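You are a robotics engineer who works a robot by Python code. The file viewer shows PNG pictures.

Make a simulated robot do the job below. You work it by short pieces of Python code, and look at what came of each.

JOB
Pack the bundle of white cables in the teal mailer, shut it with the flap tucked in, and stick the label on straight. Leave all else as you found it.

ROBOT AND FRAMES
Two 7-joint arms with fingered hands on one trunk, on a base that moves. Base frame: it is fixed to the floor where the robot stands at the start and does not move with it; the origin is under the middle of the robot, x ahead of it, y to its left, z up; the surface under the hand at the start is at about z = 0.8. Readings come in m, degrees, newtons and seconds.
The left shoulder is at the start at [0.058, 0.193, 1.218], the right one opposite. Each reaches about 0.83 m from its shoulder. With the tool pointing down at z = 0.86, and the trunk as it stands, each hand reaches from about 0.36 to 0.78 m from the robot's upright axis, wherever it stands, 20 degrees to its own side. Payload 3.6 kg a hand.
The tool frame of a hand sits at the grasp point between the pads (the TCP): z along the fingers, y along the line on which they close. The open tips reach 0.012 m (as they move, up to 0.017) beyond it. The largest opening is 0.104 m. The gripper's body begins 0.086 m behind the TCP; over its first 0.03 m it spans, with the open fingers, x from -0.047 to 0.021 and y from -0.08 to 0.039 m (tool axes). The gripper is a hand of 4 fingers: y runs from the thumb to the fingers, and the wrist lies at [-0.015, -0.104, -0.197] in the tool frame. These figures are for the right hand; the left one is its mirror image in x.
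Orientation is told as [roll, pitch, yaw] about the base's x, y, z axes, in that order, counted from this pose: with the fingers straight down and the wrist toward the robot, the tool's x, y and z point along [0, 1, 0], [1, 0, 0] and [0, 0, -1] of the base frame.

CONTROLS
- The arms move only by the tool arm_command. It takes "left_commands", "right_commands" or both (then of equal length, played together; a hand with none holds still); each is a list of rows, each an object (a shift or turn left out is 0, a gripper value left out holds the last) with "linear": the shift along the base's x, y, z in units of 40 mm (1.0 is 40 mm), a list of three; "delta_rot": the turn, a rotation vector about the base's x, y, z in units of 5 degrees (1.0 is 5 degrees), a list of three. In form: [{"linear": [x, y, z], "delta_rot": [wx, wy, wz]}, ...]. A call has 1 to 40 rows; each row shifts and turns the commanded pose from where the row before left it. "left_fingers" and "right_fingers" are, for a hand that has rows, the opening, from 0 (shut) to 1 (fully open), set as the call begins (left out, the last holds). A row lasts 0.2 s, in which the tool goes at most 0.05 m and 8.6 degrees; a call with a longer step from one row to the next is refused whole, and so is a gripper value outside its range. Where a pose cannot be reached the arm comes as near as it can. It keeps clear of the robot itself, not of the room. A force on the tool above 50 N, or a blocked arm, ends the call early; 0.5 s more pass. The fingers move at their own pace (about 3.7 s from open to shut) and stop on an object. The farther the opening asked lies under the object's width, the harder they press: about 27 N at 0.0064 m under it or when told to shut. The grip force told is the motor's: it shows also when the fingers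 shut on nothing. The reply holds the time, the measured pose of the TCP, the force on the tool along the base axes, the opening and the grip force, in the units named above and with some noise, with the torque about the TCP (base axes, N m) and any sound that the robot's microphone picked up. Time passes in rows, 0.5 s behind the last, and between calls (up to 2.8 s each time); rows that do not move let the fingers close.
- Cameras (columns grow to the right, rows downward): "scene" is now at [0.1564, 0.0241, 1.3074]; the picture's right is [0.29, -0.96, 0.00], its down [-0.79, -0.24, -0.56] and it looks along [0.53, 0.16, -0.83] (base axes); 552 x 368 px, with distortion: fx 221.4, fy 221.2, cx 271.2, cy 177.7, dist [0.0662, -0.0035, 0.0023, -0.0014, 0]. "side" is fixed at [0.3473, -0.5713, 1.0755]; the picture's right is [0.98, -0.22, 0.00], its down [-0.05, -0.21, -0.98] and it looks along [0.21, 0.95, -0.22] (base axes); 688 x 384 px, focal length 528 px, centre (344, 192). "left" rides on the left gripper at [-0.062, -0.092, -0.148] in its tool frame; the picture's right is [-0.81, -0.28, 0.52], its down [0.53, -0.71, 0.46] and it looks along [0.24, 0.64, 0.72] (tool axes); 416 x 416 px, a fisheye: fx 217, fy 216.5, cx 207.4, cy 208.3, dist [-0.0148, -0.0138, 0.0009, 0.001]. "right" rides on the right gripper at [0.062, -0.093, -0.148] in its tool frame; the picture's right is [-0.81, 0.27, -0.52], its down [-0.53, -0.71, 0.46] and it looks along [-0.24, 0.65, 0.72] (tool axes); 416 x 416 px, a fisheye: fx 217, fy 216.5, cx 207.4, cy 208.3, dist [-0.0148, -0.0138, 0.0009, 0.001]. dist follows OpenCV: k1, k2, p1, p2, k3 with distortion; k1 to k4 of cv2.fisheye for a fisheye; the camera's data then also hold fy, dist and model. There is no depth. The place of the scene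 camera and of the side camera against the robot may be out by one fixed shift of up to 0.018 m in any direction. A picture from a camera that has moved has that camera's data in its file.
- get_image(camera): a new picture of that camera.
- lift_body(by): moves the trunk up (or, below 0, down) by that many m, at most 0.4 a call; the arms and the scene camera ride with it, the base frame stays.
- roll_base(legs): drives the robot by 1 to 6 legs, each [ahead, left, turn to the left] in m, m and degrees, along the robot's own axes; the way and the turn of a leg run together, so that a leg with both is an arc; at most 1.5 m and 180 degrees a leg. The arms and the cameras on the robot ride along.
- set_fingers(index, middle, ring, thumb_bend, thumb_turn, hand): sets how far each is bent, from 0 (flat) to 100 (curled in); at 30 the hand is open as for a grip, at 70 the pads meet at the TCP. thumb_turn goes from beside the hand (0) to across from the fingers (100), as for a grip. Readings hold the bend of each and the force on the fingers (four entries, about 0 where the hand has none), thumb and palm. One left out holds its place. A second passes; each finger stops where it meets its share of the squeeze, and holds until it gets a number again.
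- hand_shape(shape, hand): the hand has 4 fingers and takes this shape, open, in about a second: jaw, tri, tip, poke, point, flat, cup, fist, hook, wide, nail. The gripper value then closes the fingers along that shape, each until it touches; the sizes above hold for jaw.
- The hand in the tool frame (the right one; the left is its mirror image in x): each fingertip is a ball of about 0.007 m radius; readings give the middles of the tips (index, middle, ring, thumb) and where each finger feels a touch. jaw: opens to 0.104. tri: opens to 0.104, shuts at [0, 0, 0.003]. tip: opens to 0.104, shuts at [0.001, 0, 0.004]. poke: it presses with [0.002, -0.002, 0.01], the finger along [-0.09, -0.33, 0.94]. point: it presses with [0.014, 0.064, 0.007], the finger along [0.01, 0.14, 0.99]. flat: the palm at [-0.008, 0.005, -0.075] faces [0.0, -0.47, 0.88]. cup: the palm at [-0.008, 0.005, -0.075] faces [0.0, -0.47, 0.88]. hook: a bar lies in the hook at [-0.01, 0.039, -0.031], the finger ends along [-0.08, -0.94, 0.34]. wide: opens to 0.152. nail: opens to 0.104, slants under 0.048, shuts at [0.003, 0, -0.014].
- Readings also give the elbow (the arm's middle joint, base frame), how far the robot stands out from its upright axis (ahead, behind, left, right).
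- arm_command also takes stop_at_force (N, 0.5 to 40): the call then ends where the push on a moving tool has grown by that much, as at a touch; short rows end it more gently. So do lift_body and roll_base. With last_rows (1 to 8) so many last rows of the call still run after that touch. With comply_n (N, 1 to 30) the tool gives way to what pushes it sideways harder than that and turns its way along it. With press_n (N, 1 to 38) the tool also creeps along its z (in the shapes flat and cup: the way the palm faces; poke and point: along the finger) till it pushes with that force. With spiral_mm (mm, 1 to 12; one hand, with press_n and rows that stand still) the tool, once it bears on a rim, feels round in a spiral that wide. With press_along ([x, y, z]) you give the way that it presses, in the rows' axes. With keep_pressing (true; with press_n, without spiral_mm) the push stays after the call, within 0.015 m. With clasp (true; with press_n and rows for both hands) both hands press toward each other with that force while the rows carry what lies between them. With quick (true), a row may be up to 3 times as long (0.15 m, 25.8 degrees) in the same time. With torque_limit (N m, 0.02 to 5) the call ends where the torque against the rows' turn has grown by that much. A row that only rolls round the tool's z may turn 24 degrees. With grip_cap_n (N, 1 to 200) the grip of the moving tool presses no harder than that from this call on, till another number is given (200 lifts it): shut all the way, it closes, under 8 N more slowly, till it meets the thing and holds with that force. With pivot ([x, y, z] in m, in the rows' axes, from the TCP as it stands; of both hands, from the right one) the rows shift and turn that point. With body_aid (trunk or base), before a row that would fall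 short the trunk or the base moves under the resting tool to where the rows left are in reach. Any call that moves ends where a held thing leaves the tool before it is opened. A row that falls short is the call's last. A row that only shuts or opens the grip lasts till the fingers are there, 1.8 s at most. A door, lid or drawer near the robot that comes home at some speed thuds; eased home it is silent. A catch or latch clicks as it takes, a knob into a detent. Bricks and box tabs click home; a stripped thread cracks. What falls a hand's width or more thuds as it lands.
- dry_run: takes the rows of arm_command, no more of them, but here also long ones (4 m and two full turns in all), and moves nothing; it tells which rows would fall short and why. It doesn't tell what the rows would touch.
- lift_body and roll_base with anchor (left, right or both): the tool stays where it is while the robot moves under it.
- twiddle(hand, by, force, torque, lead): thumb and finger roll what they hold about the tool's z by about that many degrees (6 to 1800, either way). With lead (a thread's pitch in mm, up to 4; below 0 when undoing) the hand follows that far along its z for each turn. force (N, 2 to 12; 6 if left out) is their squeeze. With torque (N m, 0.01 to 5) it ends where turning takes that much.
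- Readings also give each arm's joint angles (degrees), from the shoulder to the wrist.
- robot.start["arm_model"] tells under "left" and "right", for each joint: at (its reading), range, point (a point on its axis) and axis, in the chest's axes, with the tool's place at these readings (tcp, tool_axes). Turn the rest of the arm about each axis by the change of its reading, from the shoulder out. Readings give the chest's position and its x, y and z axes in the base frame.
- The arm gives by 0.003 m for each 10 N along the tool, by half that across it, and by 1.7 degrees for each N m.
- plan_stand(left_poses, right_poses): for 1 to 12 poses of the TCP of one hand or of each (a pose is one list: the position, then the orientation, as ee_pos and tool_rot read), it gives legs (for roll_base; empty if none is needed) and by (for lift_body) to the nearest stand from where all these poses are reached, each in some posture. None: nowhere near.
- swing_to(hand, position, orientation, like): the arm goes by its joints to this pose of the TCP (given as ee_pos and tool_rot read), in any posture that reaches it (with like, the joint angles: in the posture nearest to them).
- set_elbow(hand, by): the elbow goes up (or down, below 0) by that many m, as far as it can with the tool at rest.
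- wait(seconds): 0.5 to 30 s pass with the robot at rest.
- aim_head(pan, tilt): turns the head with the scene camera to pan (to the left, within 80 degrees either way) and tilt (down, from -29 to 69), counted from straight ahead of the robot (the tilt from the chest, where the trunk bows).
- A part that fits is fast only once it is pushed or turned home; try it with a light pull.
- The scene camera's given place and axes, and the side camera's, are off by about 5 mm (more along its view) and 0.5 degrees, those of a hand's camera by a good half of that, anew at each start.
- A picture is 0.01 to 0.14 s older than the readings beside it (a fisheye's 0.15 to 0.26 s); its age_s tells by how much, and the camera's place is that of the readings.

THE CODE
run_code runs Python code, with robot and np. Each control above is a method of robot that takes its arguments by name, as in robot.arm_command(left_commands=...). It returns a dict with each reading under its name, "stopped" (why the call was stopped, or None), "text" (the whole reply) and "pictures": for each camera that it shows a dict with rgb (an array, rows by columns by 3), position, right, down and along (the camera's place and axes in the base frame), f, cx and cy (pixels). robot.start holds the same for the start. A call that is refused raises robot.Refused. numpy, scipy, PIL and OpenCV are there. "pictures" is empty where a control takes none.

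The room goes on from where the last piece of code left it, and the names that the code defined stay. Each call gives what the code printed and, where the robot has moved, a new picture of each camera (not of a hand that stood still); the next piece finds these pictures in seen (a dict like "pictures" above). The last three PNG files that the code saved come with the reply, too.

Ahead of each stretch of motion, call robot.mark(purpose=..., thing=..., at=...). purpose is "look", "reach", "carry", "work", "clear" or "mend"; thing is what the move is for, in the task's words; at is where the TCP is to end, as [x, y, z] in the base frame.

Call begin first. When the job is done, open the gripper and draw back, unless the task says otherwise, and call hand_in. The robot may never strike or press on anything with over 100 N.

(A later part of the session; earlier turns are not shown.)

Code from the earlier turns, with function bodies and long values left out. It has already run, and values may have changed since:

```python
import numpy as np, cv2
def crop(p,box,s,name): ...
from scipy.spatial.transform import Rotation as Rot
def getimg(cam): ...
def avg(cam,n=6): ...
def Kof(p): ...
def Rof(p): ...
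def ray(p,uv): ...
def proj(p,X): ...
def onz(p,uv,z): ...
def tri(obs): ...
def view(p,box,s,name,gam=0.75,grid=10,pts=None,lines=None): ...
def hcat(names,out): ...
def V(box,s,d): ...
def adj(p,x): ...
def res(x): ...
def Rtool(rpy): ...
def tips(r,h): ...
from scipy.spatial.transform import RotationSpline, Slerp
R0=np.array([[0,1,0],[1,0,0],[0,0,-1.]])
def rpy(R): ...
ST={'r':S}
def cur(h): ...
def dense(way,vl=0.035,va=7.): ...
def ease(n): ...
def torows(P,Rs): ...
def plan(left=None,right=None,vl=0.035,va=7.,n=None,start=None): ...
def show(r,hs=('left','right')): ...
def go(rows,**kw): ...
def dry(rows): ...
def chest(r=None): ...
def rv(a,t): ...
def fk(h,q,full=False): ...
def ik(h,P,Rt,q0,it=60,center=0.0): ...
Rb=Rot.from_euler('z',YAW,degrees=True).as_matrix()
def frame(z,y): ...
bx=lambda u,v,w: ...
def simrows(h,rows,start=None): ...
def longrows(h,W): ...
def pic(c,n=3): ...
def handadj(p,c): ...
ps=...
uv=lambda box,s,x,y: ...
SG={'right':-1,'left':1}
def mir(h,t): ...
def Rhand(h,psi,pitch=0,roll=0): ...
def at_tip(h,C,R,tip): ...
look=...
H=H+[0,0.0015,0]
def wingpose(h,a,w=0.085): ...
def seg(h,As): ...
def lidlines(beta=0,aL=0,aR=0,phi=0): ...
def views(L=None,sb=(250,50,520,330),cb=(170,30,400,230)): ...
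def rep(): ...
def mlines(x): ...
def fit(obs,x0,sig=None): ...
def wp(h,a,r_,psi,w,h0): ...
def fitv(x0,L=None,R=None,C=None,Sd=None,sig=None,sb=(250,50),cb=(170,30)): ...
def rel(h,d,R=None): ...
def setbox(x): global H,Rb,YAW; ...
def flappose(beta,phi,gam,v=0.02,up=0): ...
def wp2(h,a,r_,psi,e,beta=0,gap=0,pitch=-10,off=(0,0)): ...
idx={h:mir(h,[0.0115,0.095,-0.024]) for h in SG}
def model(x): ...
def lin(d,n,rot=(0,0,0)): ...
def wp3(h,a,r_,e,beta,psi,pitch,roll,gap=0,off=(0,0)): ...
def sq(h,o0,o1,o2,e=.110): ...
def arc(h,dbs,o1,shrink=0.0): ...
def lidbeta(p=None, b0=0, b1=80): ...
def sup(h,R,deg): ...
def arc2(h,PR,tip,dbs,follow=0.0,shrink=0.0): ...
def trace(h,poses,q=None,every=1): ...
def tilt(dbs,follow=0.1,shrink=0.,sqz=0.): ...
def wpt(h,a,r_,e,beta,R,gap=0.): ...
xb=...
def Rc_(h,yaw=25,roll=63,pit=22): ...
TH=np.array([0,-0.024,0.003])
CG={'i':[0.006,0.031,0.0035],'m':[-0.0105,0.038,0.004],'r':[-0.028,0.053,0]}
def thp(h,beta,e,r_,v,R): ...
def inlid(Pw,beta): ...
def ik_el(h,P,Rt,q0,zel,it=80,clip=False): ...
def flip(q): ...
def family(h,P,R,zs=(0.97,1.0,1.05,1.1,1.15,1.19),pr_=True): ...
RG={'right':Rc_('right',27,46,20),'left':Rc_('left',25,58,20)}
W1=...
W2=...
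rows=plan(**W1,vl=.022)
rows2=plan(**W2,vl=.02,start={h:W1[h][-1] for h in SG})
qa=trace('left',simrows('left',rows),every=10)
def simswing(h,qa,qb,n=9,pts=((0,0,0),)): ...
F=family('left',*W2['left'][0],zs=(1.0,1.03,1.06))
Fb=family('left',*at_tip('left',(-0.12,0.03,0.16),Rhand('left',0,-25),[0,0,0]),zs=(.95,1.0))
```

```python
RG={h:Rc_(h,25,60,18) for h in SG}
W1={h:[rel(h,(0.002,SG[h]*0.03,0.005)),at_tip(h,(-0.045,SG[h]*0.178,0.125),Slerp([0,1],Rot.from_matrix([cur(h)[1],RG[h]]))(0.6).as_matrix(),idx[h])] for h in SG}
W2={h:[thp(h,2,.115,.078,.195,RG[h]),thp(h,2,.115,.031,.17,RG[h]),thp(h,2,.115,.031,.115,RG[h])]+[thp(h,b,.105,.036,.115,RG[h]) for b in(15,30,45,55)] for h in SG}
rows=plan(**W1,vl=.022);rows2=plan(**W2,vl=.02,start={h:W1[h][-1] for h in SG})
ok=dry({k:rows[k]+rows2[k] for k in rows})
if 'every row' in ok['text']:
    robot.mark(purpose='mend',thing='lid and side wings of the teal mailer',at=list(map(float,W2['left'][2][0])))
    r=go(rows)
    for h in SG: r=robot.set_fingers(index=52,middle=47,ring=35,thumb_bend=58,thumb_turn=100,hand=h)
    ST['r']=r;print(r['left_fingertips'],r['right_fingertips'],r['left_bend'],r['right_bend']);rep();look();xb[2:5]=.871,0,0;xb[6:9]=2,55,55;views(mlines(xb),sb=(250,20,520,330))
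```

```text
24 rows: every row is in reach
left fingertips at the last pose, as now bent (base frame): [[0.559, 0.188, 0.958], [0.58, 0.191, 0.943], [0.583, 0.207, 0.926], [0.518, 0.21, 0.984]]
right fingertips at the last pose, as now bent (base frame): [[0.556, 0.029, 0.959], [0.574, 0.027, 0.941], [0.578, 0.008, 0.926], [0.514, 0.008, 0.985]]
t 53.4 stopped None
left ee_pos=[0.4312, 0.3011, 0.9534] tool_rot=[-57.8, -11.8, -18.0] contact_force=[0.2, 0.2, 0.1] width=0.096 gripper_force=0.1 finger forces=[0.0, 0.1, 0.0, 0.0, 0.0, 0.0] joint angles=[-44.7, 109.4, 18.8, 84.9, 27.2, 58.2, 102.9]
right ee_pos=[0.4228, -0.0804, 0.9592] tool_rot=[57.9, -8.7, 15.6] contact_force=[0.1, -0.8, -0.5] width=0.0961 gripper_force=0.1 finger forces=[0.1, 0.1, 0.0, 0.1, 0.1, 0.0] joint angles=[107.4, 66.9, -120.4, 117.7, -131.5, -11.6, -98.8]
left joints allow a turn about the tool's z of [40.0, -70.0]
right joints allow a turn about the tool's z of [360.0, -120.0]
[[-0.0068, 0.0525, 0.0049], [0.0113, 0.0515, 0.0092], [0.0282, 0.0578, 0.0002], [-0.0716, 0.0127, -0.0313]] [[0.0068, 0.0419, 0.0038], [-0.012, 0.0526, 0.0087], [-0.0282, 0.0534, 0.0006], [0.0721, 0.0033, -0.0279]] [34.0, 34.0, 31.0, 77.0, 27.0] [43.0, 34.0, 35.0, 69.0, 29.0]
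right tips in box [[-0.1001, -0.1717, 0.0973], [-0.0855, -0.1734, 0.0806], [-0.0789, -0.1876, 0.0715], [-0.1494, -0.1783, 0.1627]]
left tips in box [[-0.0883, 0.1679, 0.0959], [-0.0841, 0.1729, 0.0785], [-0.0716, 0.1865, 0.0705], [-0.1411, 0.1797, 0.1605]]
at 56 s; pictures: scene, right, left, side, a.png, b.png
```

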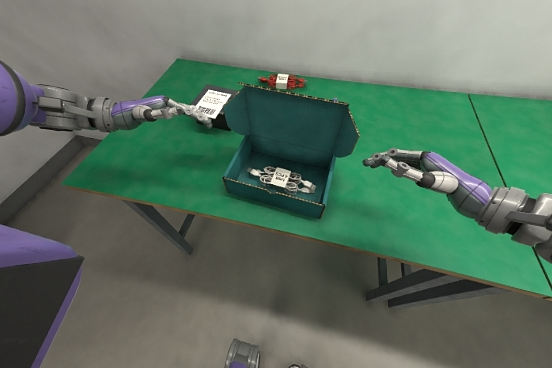

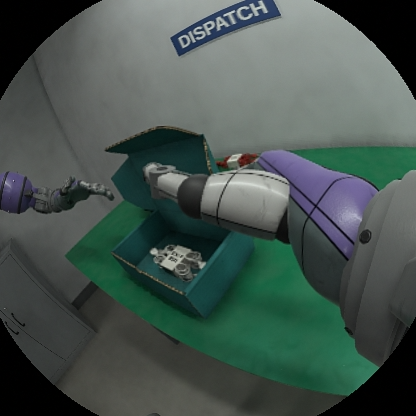

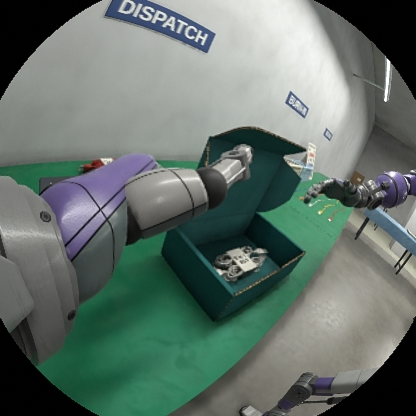

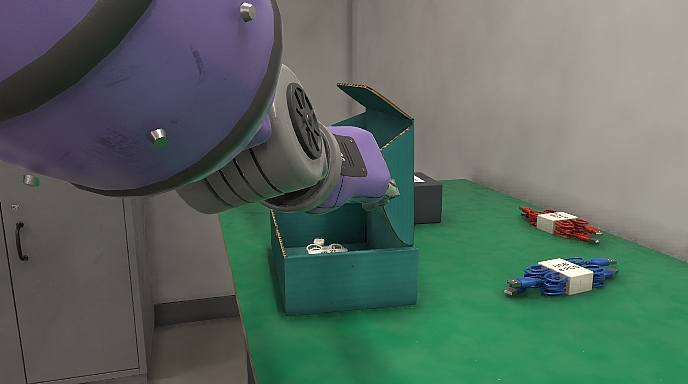

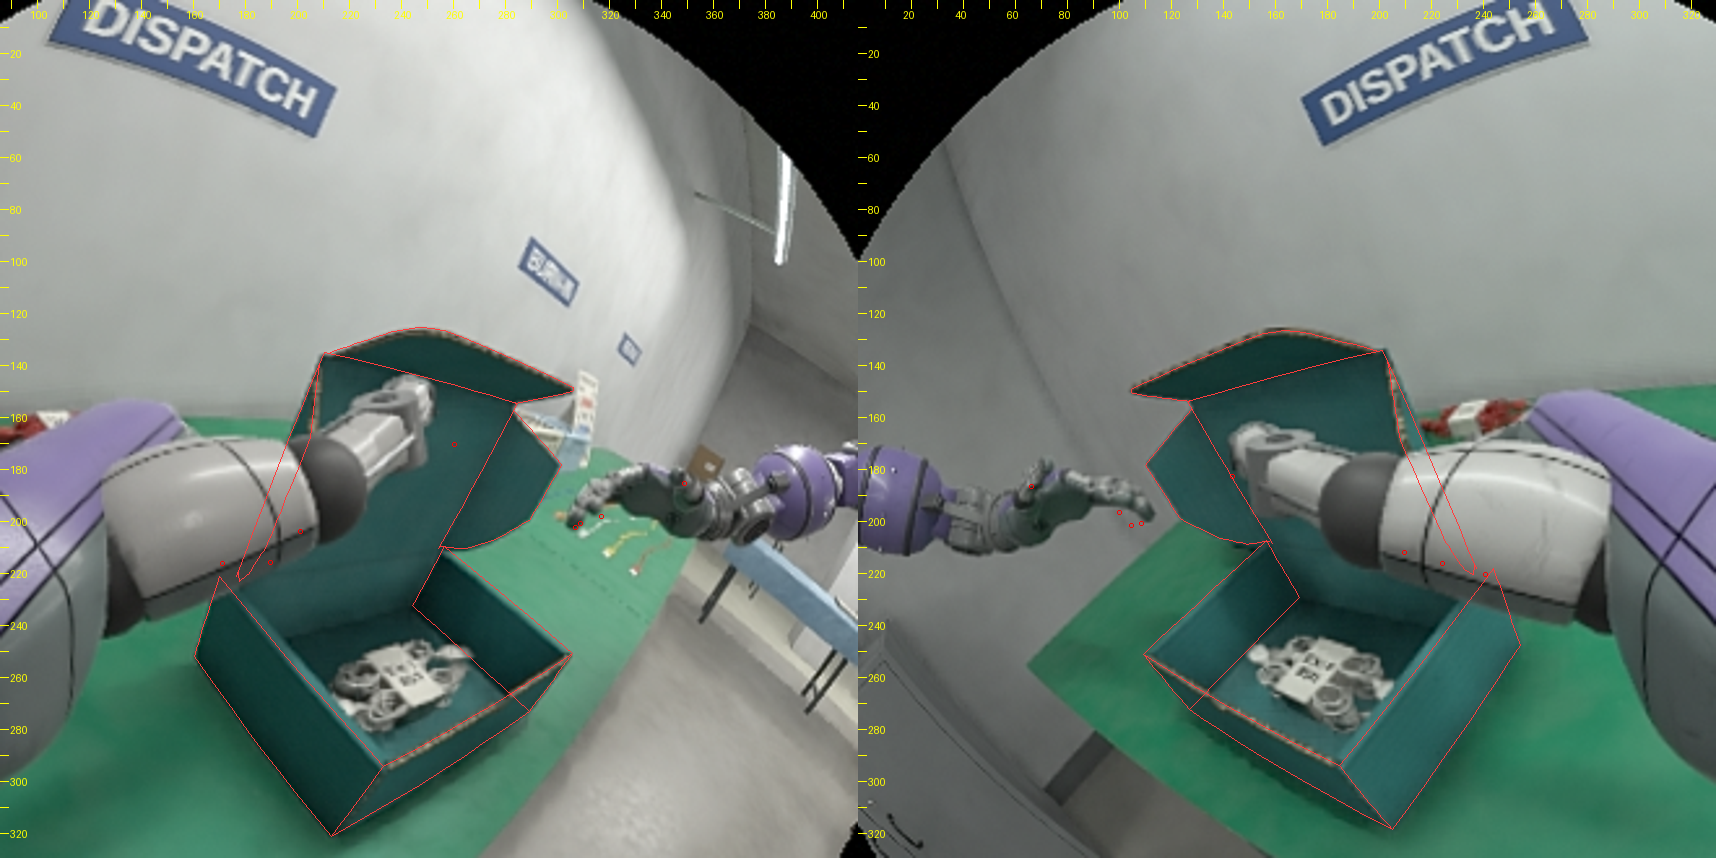

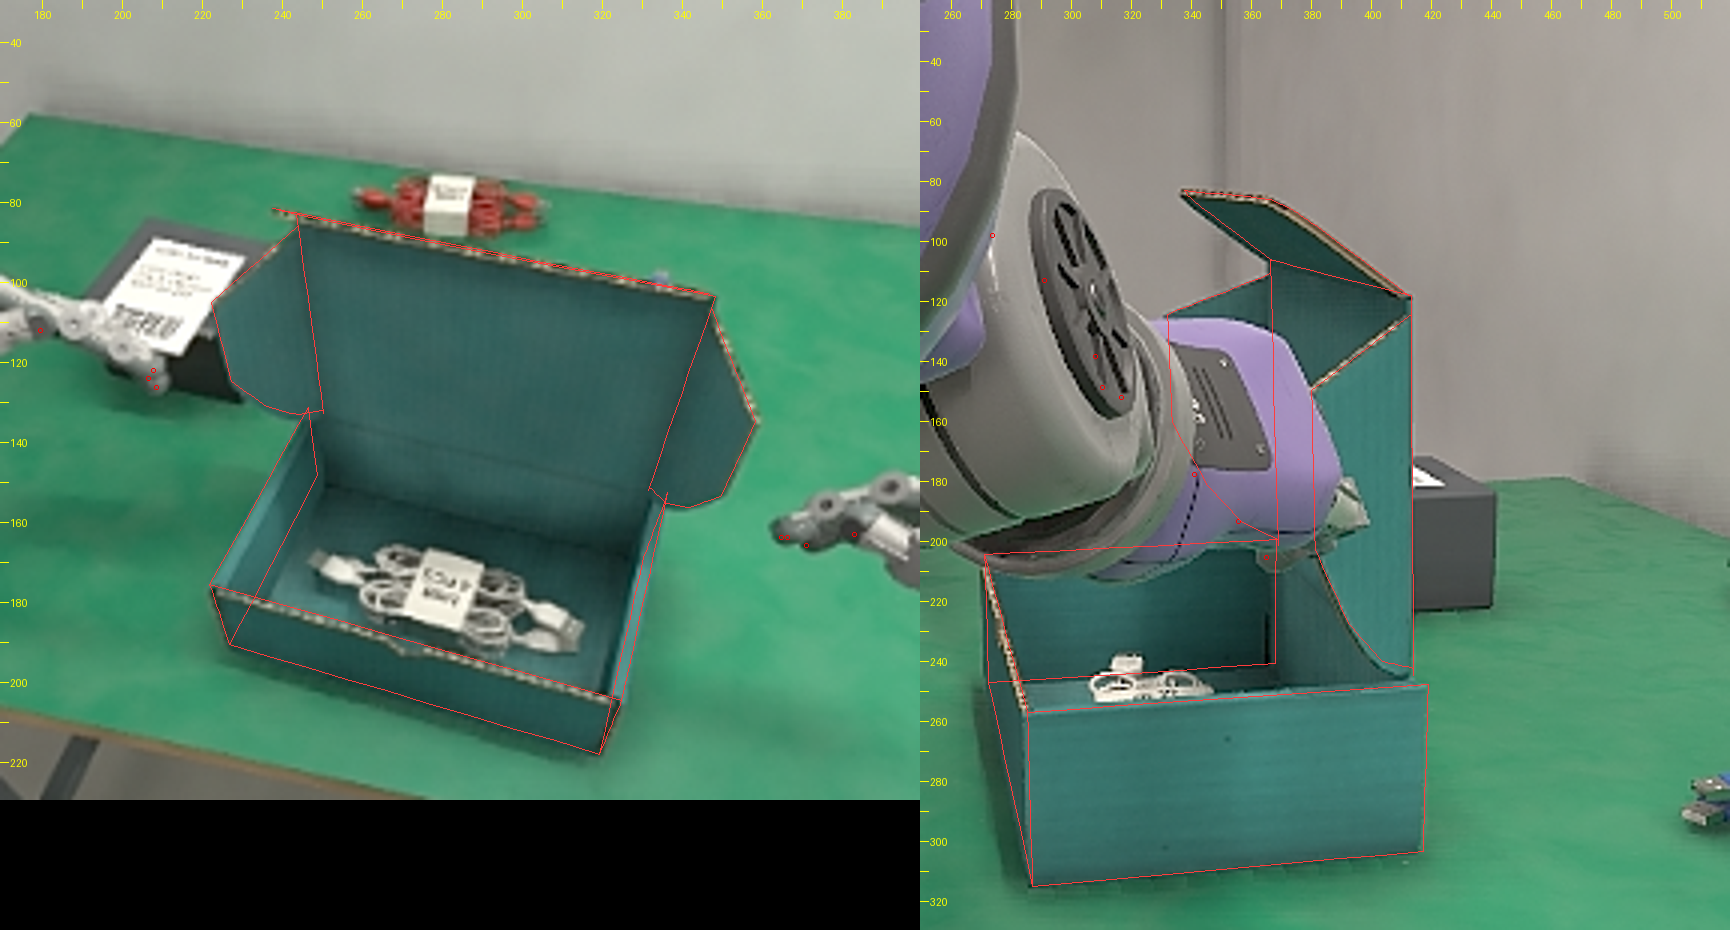

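```python
r=go(plan(**{h:[thp(h,2,.115,.07,.198,RG[h])] for h in SG},vl=.016))
print(r['left_fingertips'],r['right_fingertips'],r['left_bend'],r['right_bend']);rep()
```

```text
t 58.0 stopped None
left ee_pos=[0.5129, 0.2992, 0.9937] tool_rot=[-52.3, -16.6, -27.2] contact_force=[0.4, 0.2, 0.9] width=0.0559 gripper_force=0.0 finger forces=[0.0, 0.0, 0.0, 0.0, 0.1, 0.0] joint angles=[-52.8, 124.9, 26.4, 63.2, 31.2, 70.9, 105.6]
right ee_pos=[0.5074, -0.0825, 0.9918] tool_rot=[52.1, -16.0, 25.2] contact_force=[0.2, -0.9, 0.8] width=0.073 gripper_force=0.1 finger forces=[0.0, 0.0, 0.0, 0.0, 0.0, 0.0] joint angles=[124.0, 51.9, -133.4, 98.1, -143.6, -27.5, -82.2]
left joints allow a turn about the tool's z of [20.0, -70.0]
right joints allow a turn about the tool's z of [30.0, -110.0]
[[-0.0063, 0.0312, 0.004], [0.0113, 0.0373, 0.004], [0.0272, 0.0537, -0.0002], [-0.0487, -0.0253, -0.0065]] [[0.006, 0.0309, 0.004], [-0.0111, 0.0365, 0.0034], [-0.0282, 0.0534, 0.0006], [0.073, -0.0184, -0.0225]] [52.0, 47.0, 34.0, 52.0, 66.0] [52.0, 47.0, 35.0, 57.0, 35.0]
right tips in box [[-0.0286, -0.1732, 0.1315], [-0.0156, -0.179, 0.1204], [0.0075, -0.1818, 0.1138], [-0.0971, -0.1843, 0.1844]]
left tips in box [[-0.0298, 0.1704, 0.134], [-0.0162, 0.1757, 0.1224], [0.0062, 0.1793, 0.1175], [-0.0964, 0.1835, 0.1562]]
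at 58 s; pictures: scene, right, left, side
```

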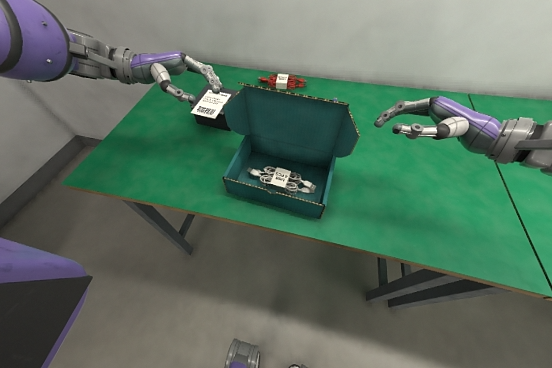

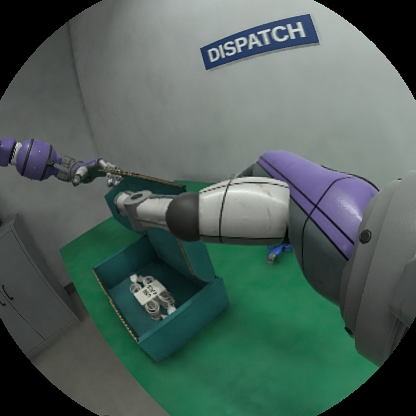

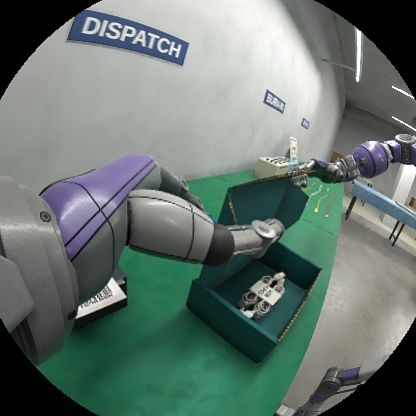

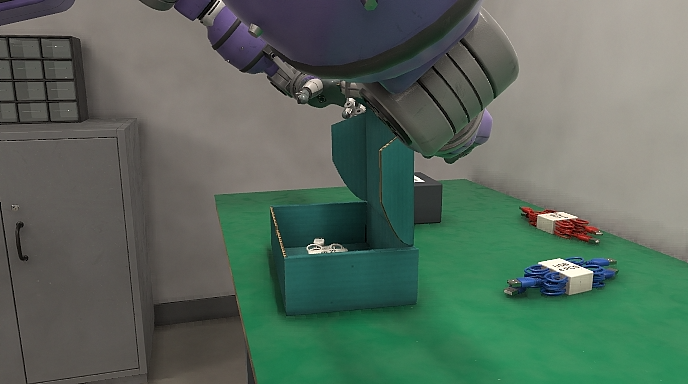

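```python
r=robot.wait(seconds=2);ST['r']=r
print(r['time_s'],r['left_fingertips'],r['right_fingertips'],r['left_bend'],r['right_bend']);rep()
```

```text
60.0 [[-0.0063, 0.0312, 0.004], [0.0113, 0.0373, 0.004], [0.0272, 0.0537, -0.0002], [0.0007, -0.0245, 0.0021]] [[0.006, 0.0309, 0.004], [-0.0111, 0.0365, 0.0034], [-0.0282, 0.0534, 0.0006], [0.0695, -0.0268, -0.0182]] [52.0, 47.0, 34.0, 50.0, 100.0] [52.0, 47.0, 35.0, 43.0, 51.0]
right tips in box [[-0.0287, -0.1732, 0.1313], [-0.0158, -0.1791, 0.1202], [0.0073, -0.1819, 0.1136], [-0.1038, -0.1861, 0.1767]]
left tips in box [[-0.0299, 0.1706, 0.1339], [-0.0164, 0.1759, 0.1223], [0.006, 0.1795, 0.1174], [-0.0742, 0.1987, 0.1138]]
at 60 s; pictures: scene, left, side
```

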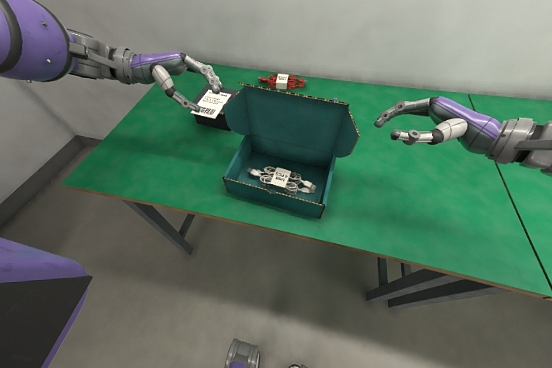

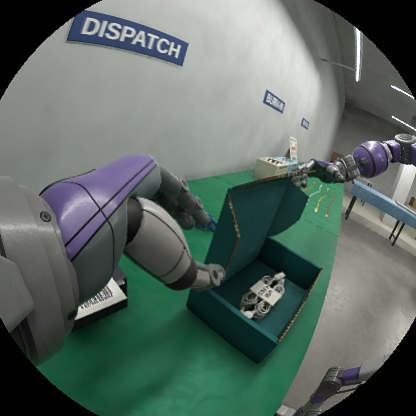

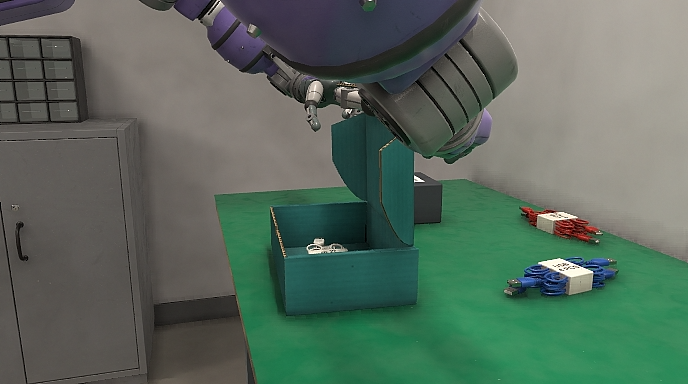

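```python
r=go(plan(**{h:[thp(h,2,.115,.04,.19,RG[h]),thp(h,2,.115,.030,.175,RG[h])] for h in SG},vl=.009),grip_cap_n=200)
print(r['right_fingertips'],r['right_bend'])
for i in range(4):
    if abs(r['right_fingertips'][3][0])<0.012: break
    r=robot.wait(seconds=0.8);ST['r']=r;print(r['time_s'],r['right_fingertips'],r['right_bend'])
rep();look();views(mlines(xb),sb=(250,20,520,330))
```

```text
t 61.9 stopped None
left ee_pos=[0.5523, 0.2747, 0.9902] tool_rot=[-51.9, -16.4, -27.3] contact_force=[0.6, 0.6, 0.3] width=0.0409 gripper_force=0.0 finger forces=[0.0, 0.1, 0.0, 0.0, 0.0, 0.0] joint angles=[-57.8, 132.2, 29.3, 55.2, 34.7, 71.4, 108.3]
right ee_pos=[0.546, -0.0582, 0.994] tool_rot=[52.0, -16.5, 25.3] contact_force=[-0.2, 0.1, -0.1] width=0.0405 gripper_force=0.1 finger forces=[0.0, 0.0, 0.0, 0.1, 0.0, 0.0] joint angles=[121.5, 44.2, -131.0, 89.1, -142.1, -29.2, -79.7]
left joints allow a turn about the tool's z of [10.0, -60.0]
right joints allow a turn about the tool's z of [30.0, -80.0]
[[0.006, 0.0309, 0.004], [-0.0111, 0.0365, 0.0034], [-0.0282, 0.0534, 0.0006], [-0.0005, -0.0246, 0.0031]] [52.0, 47.0, 35.0, 50.0, 100.0]
right tips in box [[0.0095, -0.1482, 0.1339], [0.0225, -0.154, 0.123], [0.0457, -0.1568, 0.1165], [-0.035, -0.1754, 0.1138]]
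left tips in box [[0.0101, 0.1465, 0.1304], [0.0236, 0.152, 0.1188], [0.046, 0.1555, 0.1139], [-0.0342, 0.1749, 0.1105]]
at 62 s; pictures: scene, right, left, side, a.png, b.png
```

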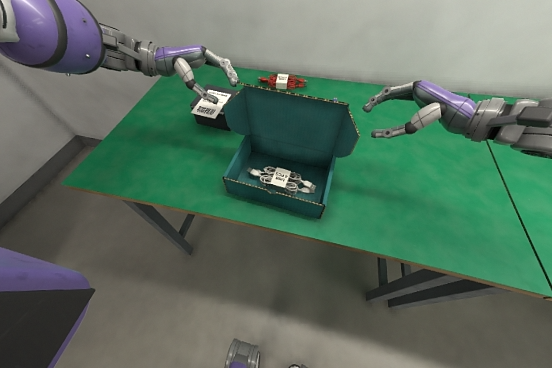

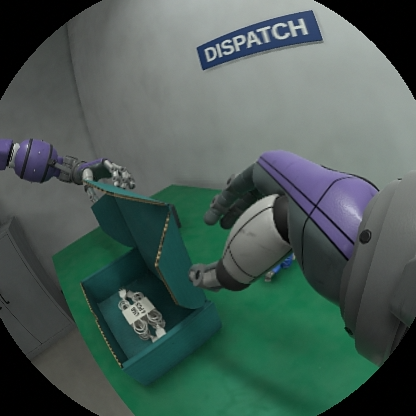

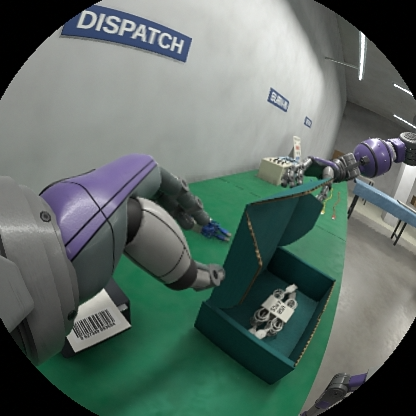

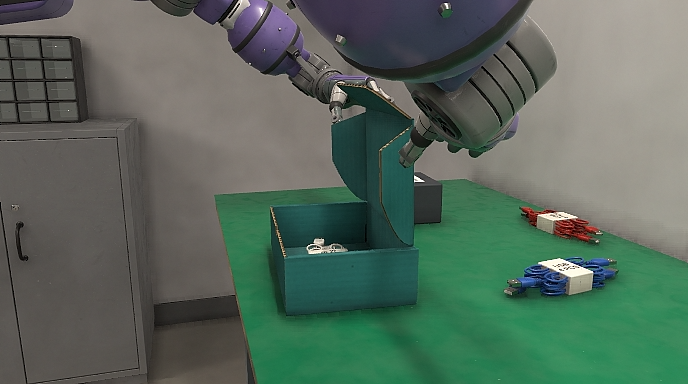

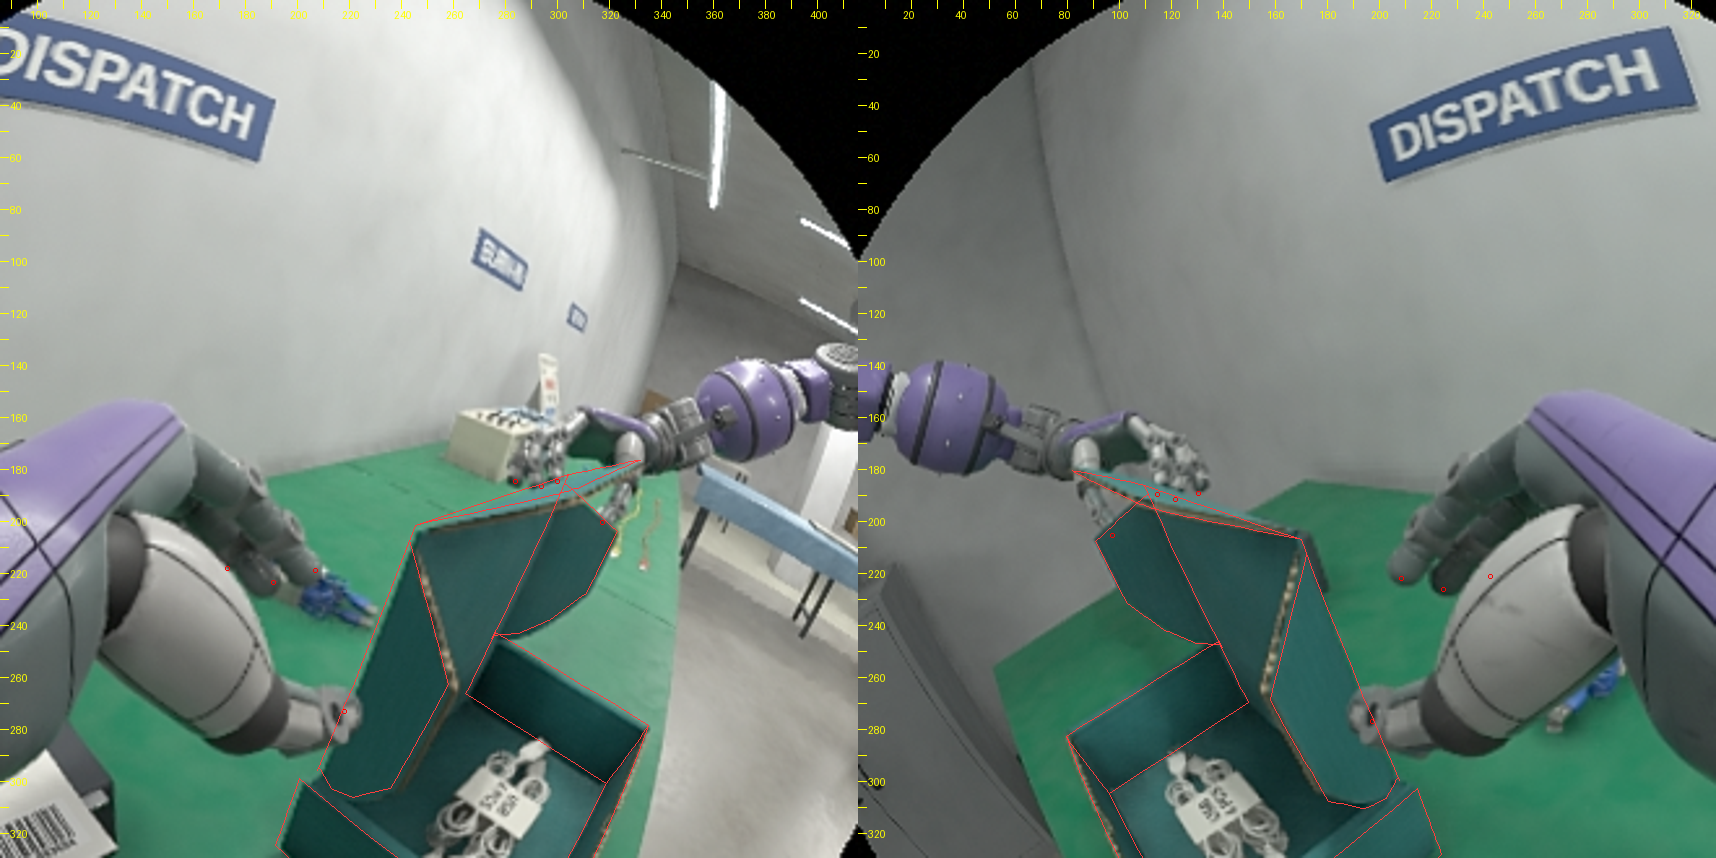

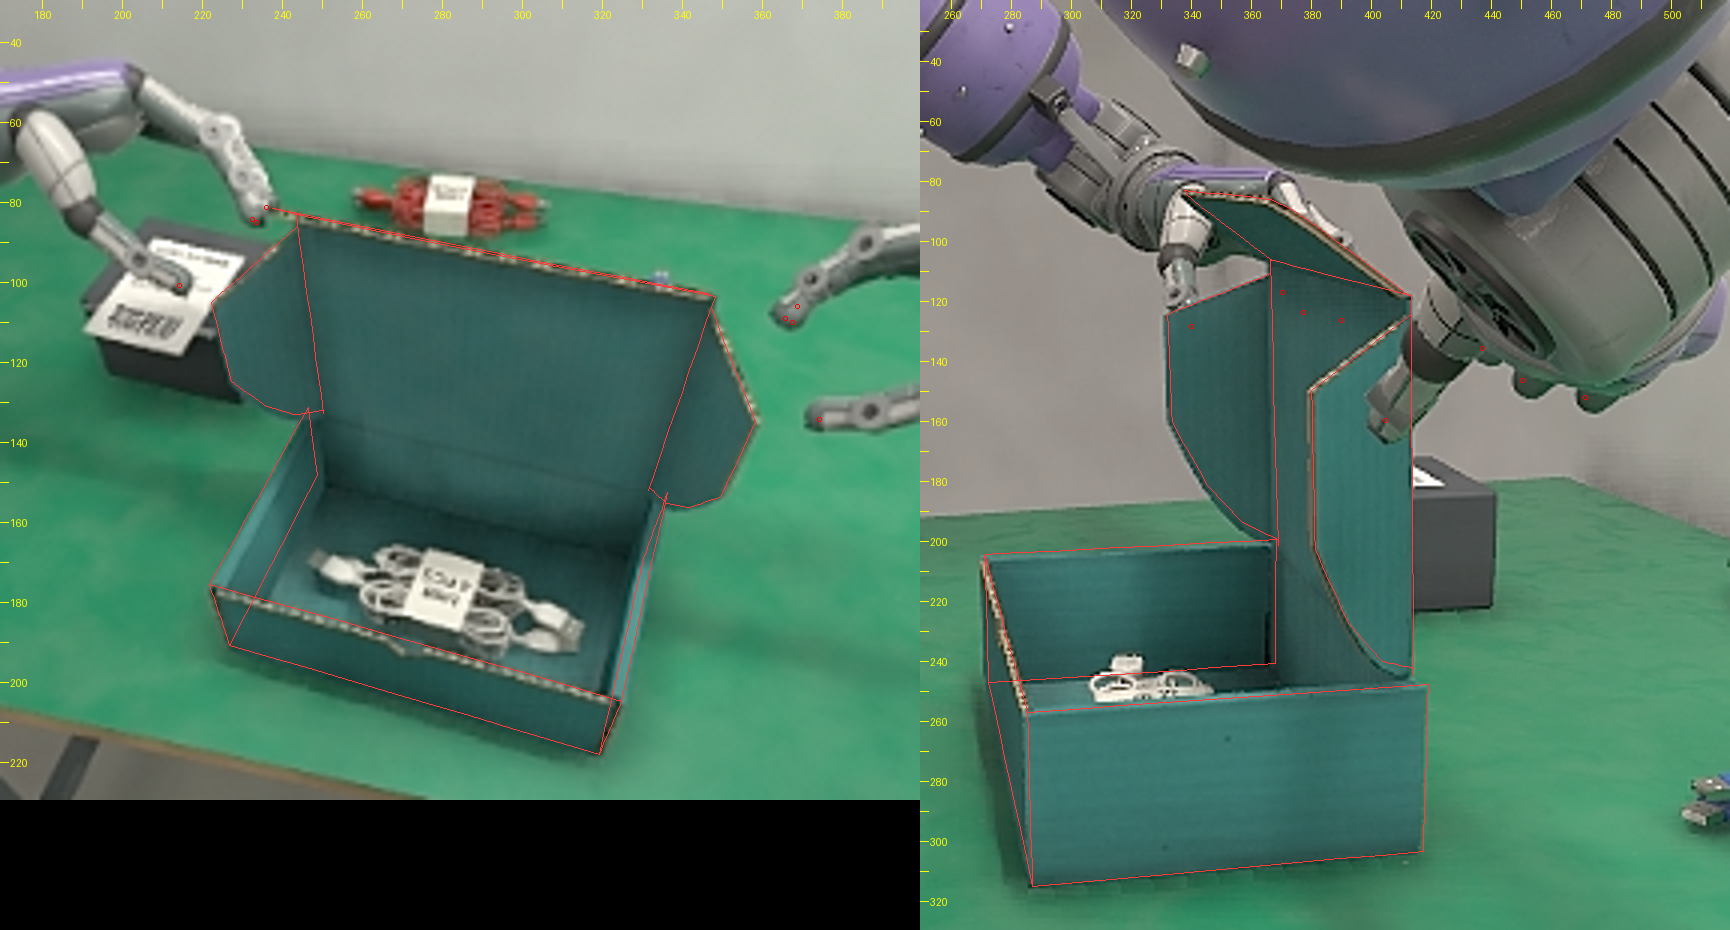

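```python
robot.mark(purpose='work',thing='side wings of the teal mailer',at=list(map(float,thp('left',2,.115,.030,.116,RG['left'])[0])))
r=go(plan(**{h:[thp(h,2,.115,.030,.116,RG[h])] for h in SG},vl=.014))
rep();look();xb[7:9]=95,95;views(mlines(xb),sb=(250,20,520,330))
```

```text
t 63.5 stopped None
left ee_pos=[0.5533, 0.218, 0.9942] tool_rot=[-52.3, -15.9, -27.3] contact_force=[-0.4, 1.9, 0.6] width=0.0428 gripper_force=1.1 finger forces=[0.1, 0.0, 0.0, 0.0, 1.8, 0.0] joint angles=[-53.3, 133.1, 29.6, 67.3, 35.7, 60.9, 106.3]
right ee_pos=[0.5466, 0.0009, 0.9953] tool_rot=[51.9, -16.4, 25.3] contact_force=[0.4, -1.5, 0.9] width=0.0425 gripper_force=1.6 finger forces=[0.0, 0.1, 0.1, 0.1, 2.3, 0.0] joint angles=[117.8, 39.0, -124.5, 90.1, -138.5, -21.4, -82.7]
left_touch [None, None, None, [-0.0028, -0.0286, 0.0125]]
right_touch [None, None, None, [0.0033, -0.0272, 0.0114]]
left joints allow a turn about the tool's z of [30.0, -60.0]
right joints allow a turn about the tool's z of [40.0, -80.0]
right tips in box [[0.0091, -0.0891, 0.1352], [0.0221, -0.0949, 0.1242], [0.0452, -0.0977, 0.1177], [-0.0369, -0.1173, 0.1145]]
left tips in box [[0.0121, 0.0899, 0.1342], [0.0256, 0.0952, 0.1225], [0.048, 0.0987, 0.1173], [-0.0339, 0.118, 0.1138]]
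at 64 s; pictures: scene, right, left, side, a.png, b.png
```

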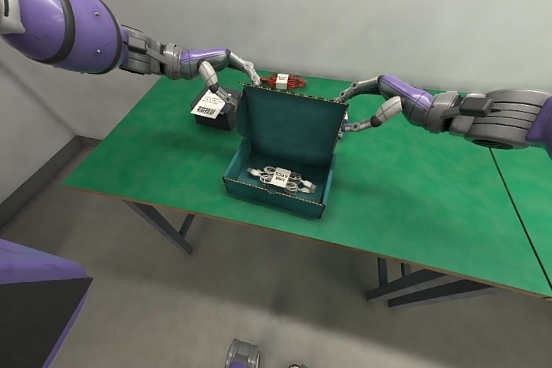

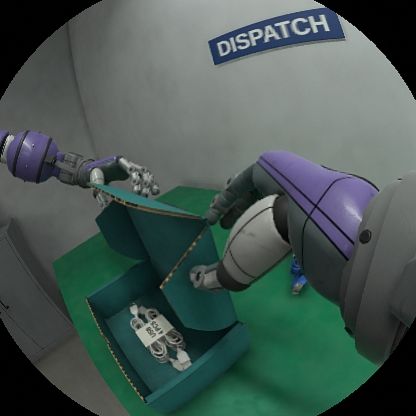

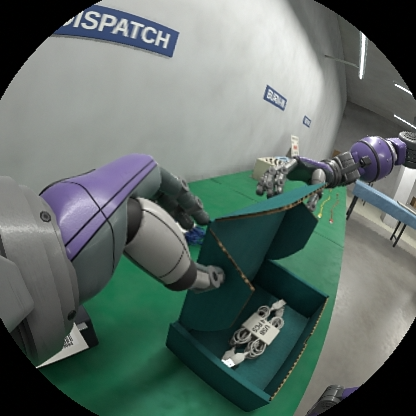

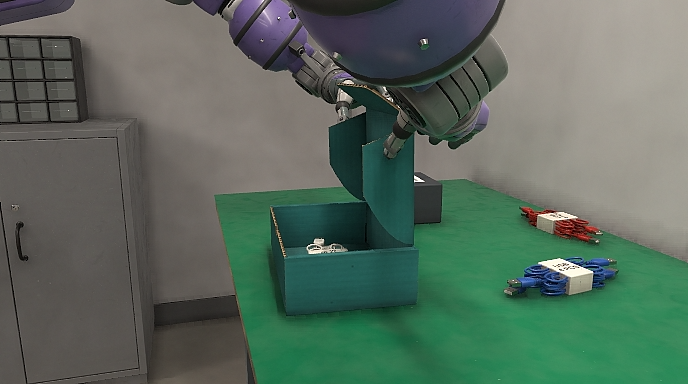

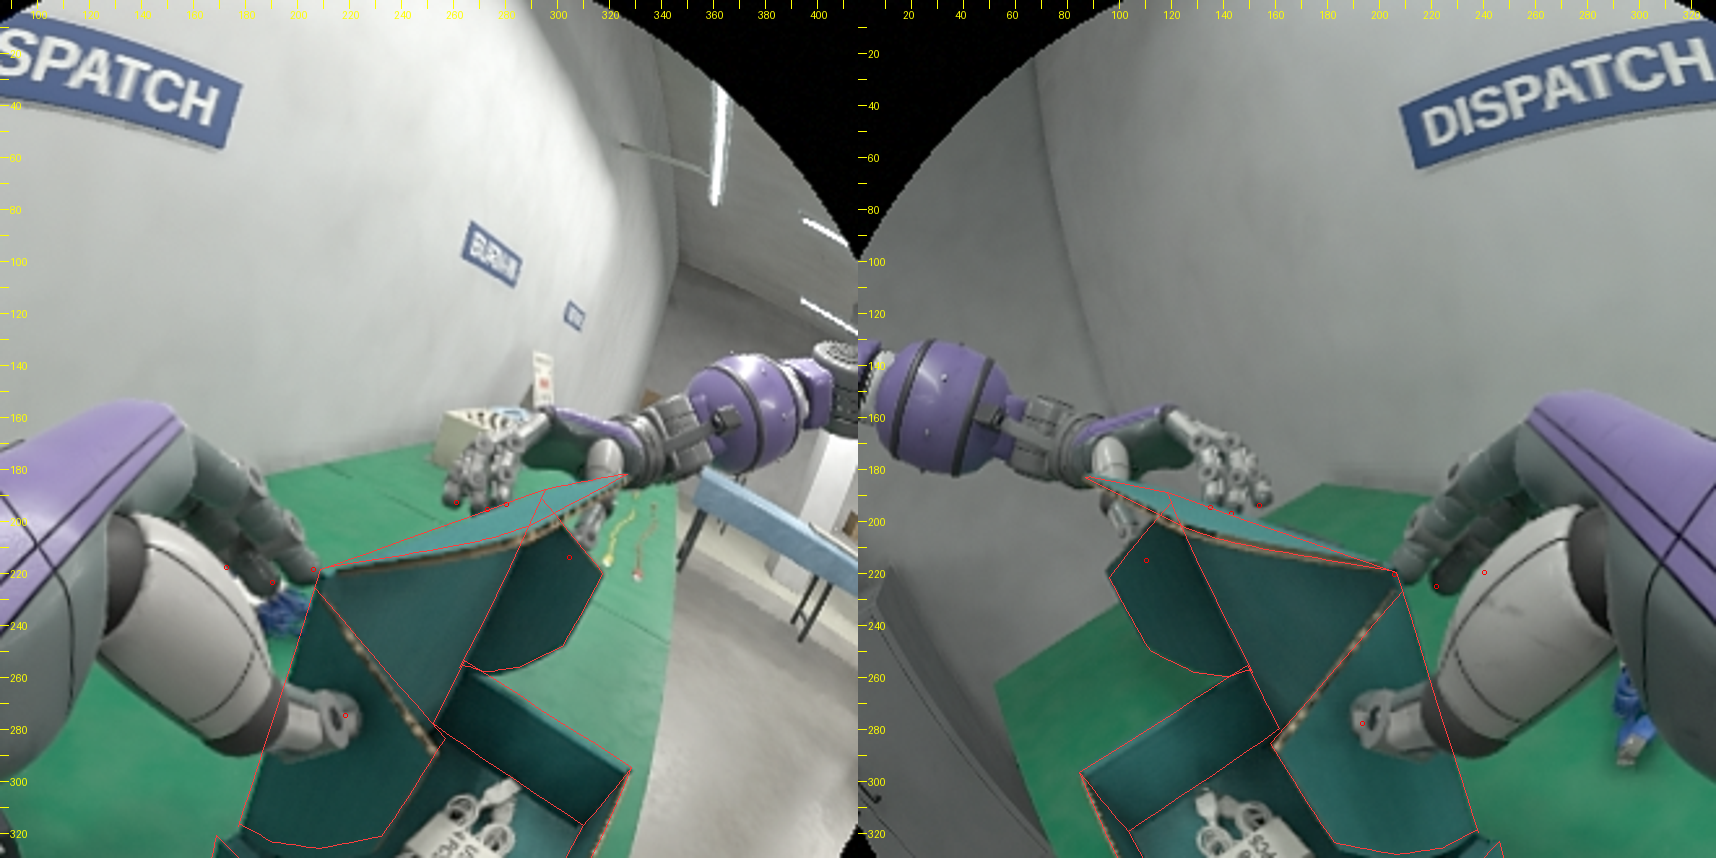

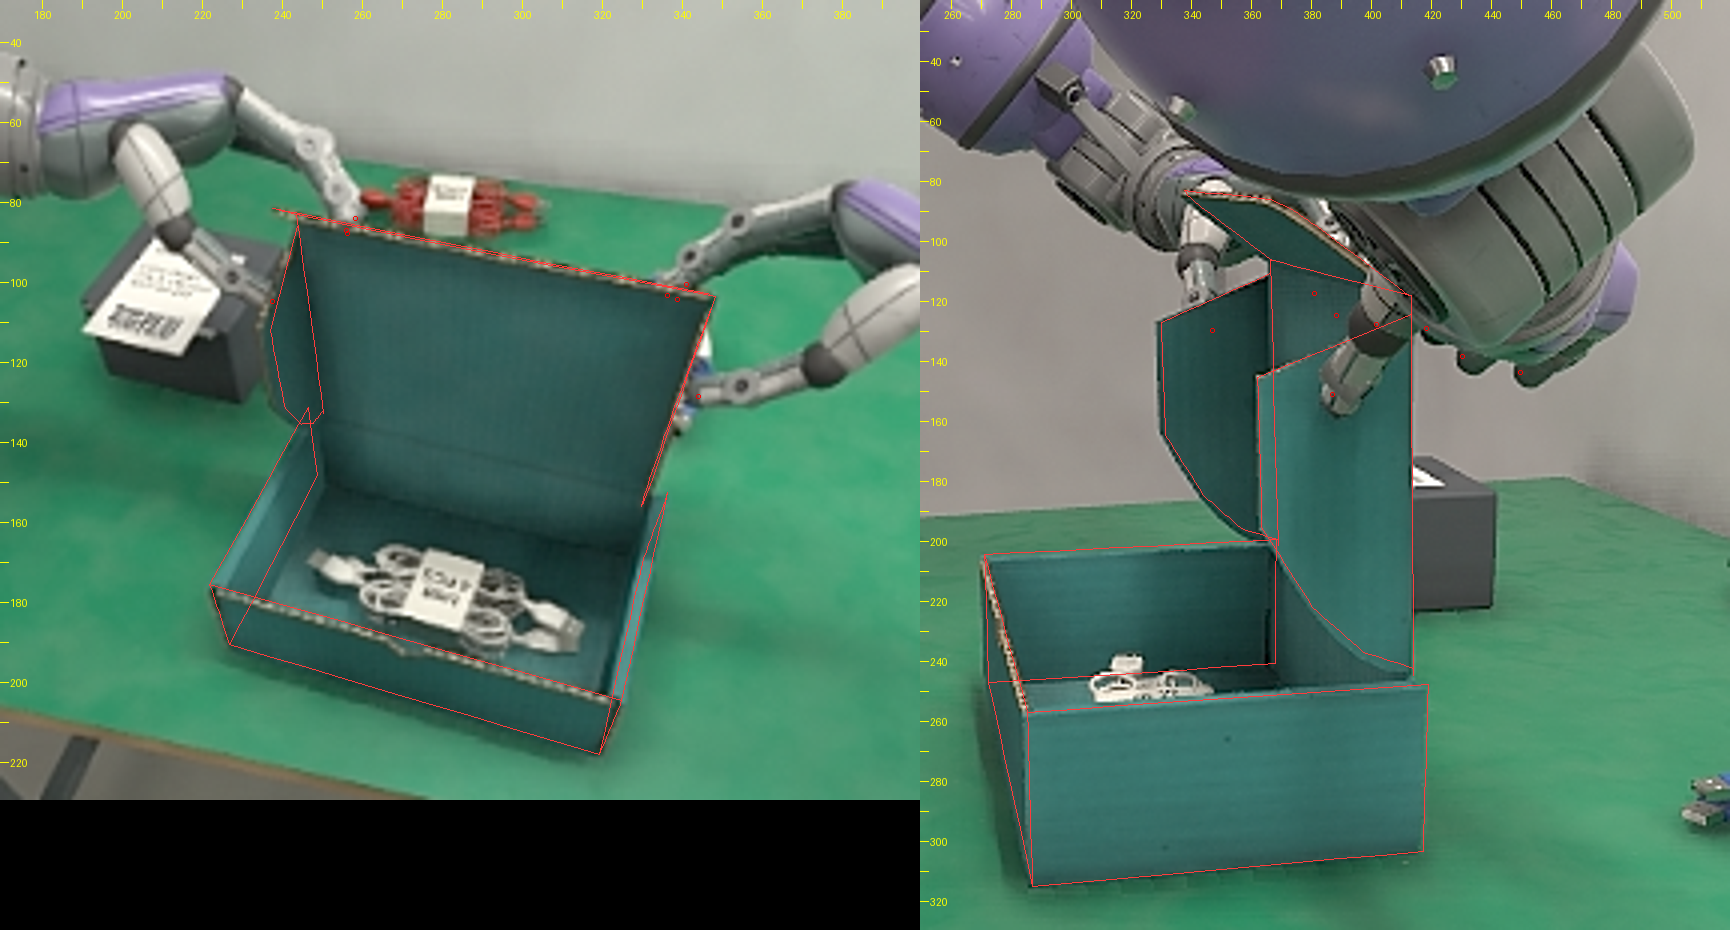

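```python
robot.mark(purpose='work',thing='lid of the teal mailer',at=list(map(float,thp('left',55,.1,.035,.116,RG['left'])[0])))
rows=plan(**{h:[thp(h,b,e,r_,.1158,RG[h]) for b,e,r_ in((4,.113,.036),(12,.108,.038),(20,.104,.040),(28,.101,.040))] for h in SG},vl=.014);ok=dry(rows)
if 'every row' in ok['text']:
    r=go(rows);rep();look();b=lidbeta(ps,-8);print(b);xb[6]=28;views(mlines(xb),sb=(250,20,520,330))
```

```text
7 rows: every row is in reach
left fingertips at the last pose, as now bent (base frame): [[0.526, 0.199, 0.961], [0.539, 0.204, 0.95], [0.562, 0.207, 0.944], [0.48, 0.227, 0.94]]
right fingertips at the last pose, as now bent (base frame): [[0.524, 0.021, 0.959], [0.537, 0.016, 0.948], [0.56, 0.011, 0.942], [0.478, -0.006, 0.939]]
t 65.4 stopped None
left ee_pos=[0.5036, 0.2195, 0.9498] tool_rot=[-52.4, -16.6, -26.7] contact_force=[1.4, 1.0, 1.9] width=0.0412 gripper_force=2.2 finger forces=[2.3, 0.0, 0.0, 0.1, 1.3, 0.0] joint angles=[-55.6, 126.4, 29.4, 77.9, 36.1, 56.1, 96.0]
right ee_pos=[0.5002, 0.0005, 0.9483] tool_rot=[52.5, -15.9, 24.7] contact_force=[1.5, -1.5, -0.1] width=0.0409 gripper_force=1.3 finger forces=[1.2, 0.0, 0.0, 0.1, 1.6, 0.0] joint angles=[105.8, 45.0, -115.9, 97.8, -137.0, -15.2, -94.6]
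left_touch [[-0.0072, 0.0232, 0.0056], None, None, [-0.0035, -0.0296, 0.0116]]
right_touch [[0.0071, 0.0238, 0.0071], None, None, [0.0045, -0.0281, 0.0112]]
left joints allow a turn about the tool's z of [30.0, -70.0]
right joints allow a turn about the tool's z of [200.0, -110.0]
right tips in box [[-0.0384, -0.0915, 0.0883], [-0.0242, -0.0964, 0.0768], [-0.0012, -0.0993, 0.0701], [-0.0851, -0.1183, 0.0697]]
left tips in box [[-0.0394, 0.0922, 0.089], [-0.024, 0.0962, 0.0785], [-0.0016, 0.0999, 0.0736], [-0.0835, 0.1188, 0.0702]]
(np.int64(19), np.float64(27.5))
at 65 s; pictures: scene, right, left, side, a.png, b.png
```

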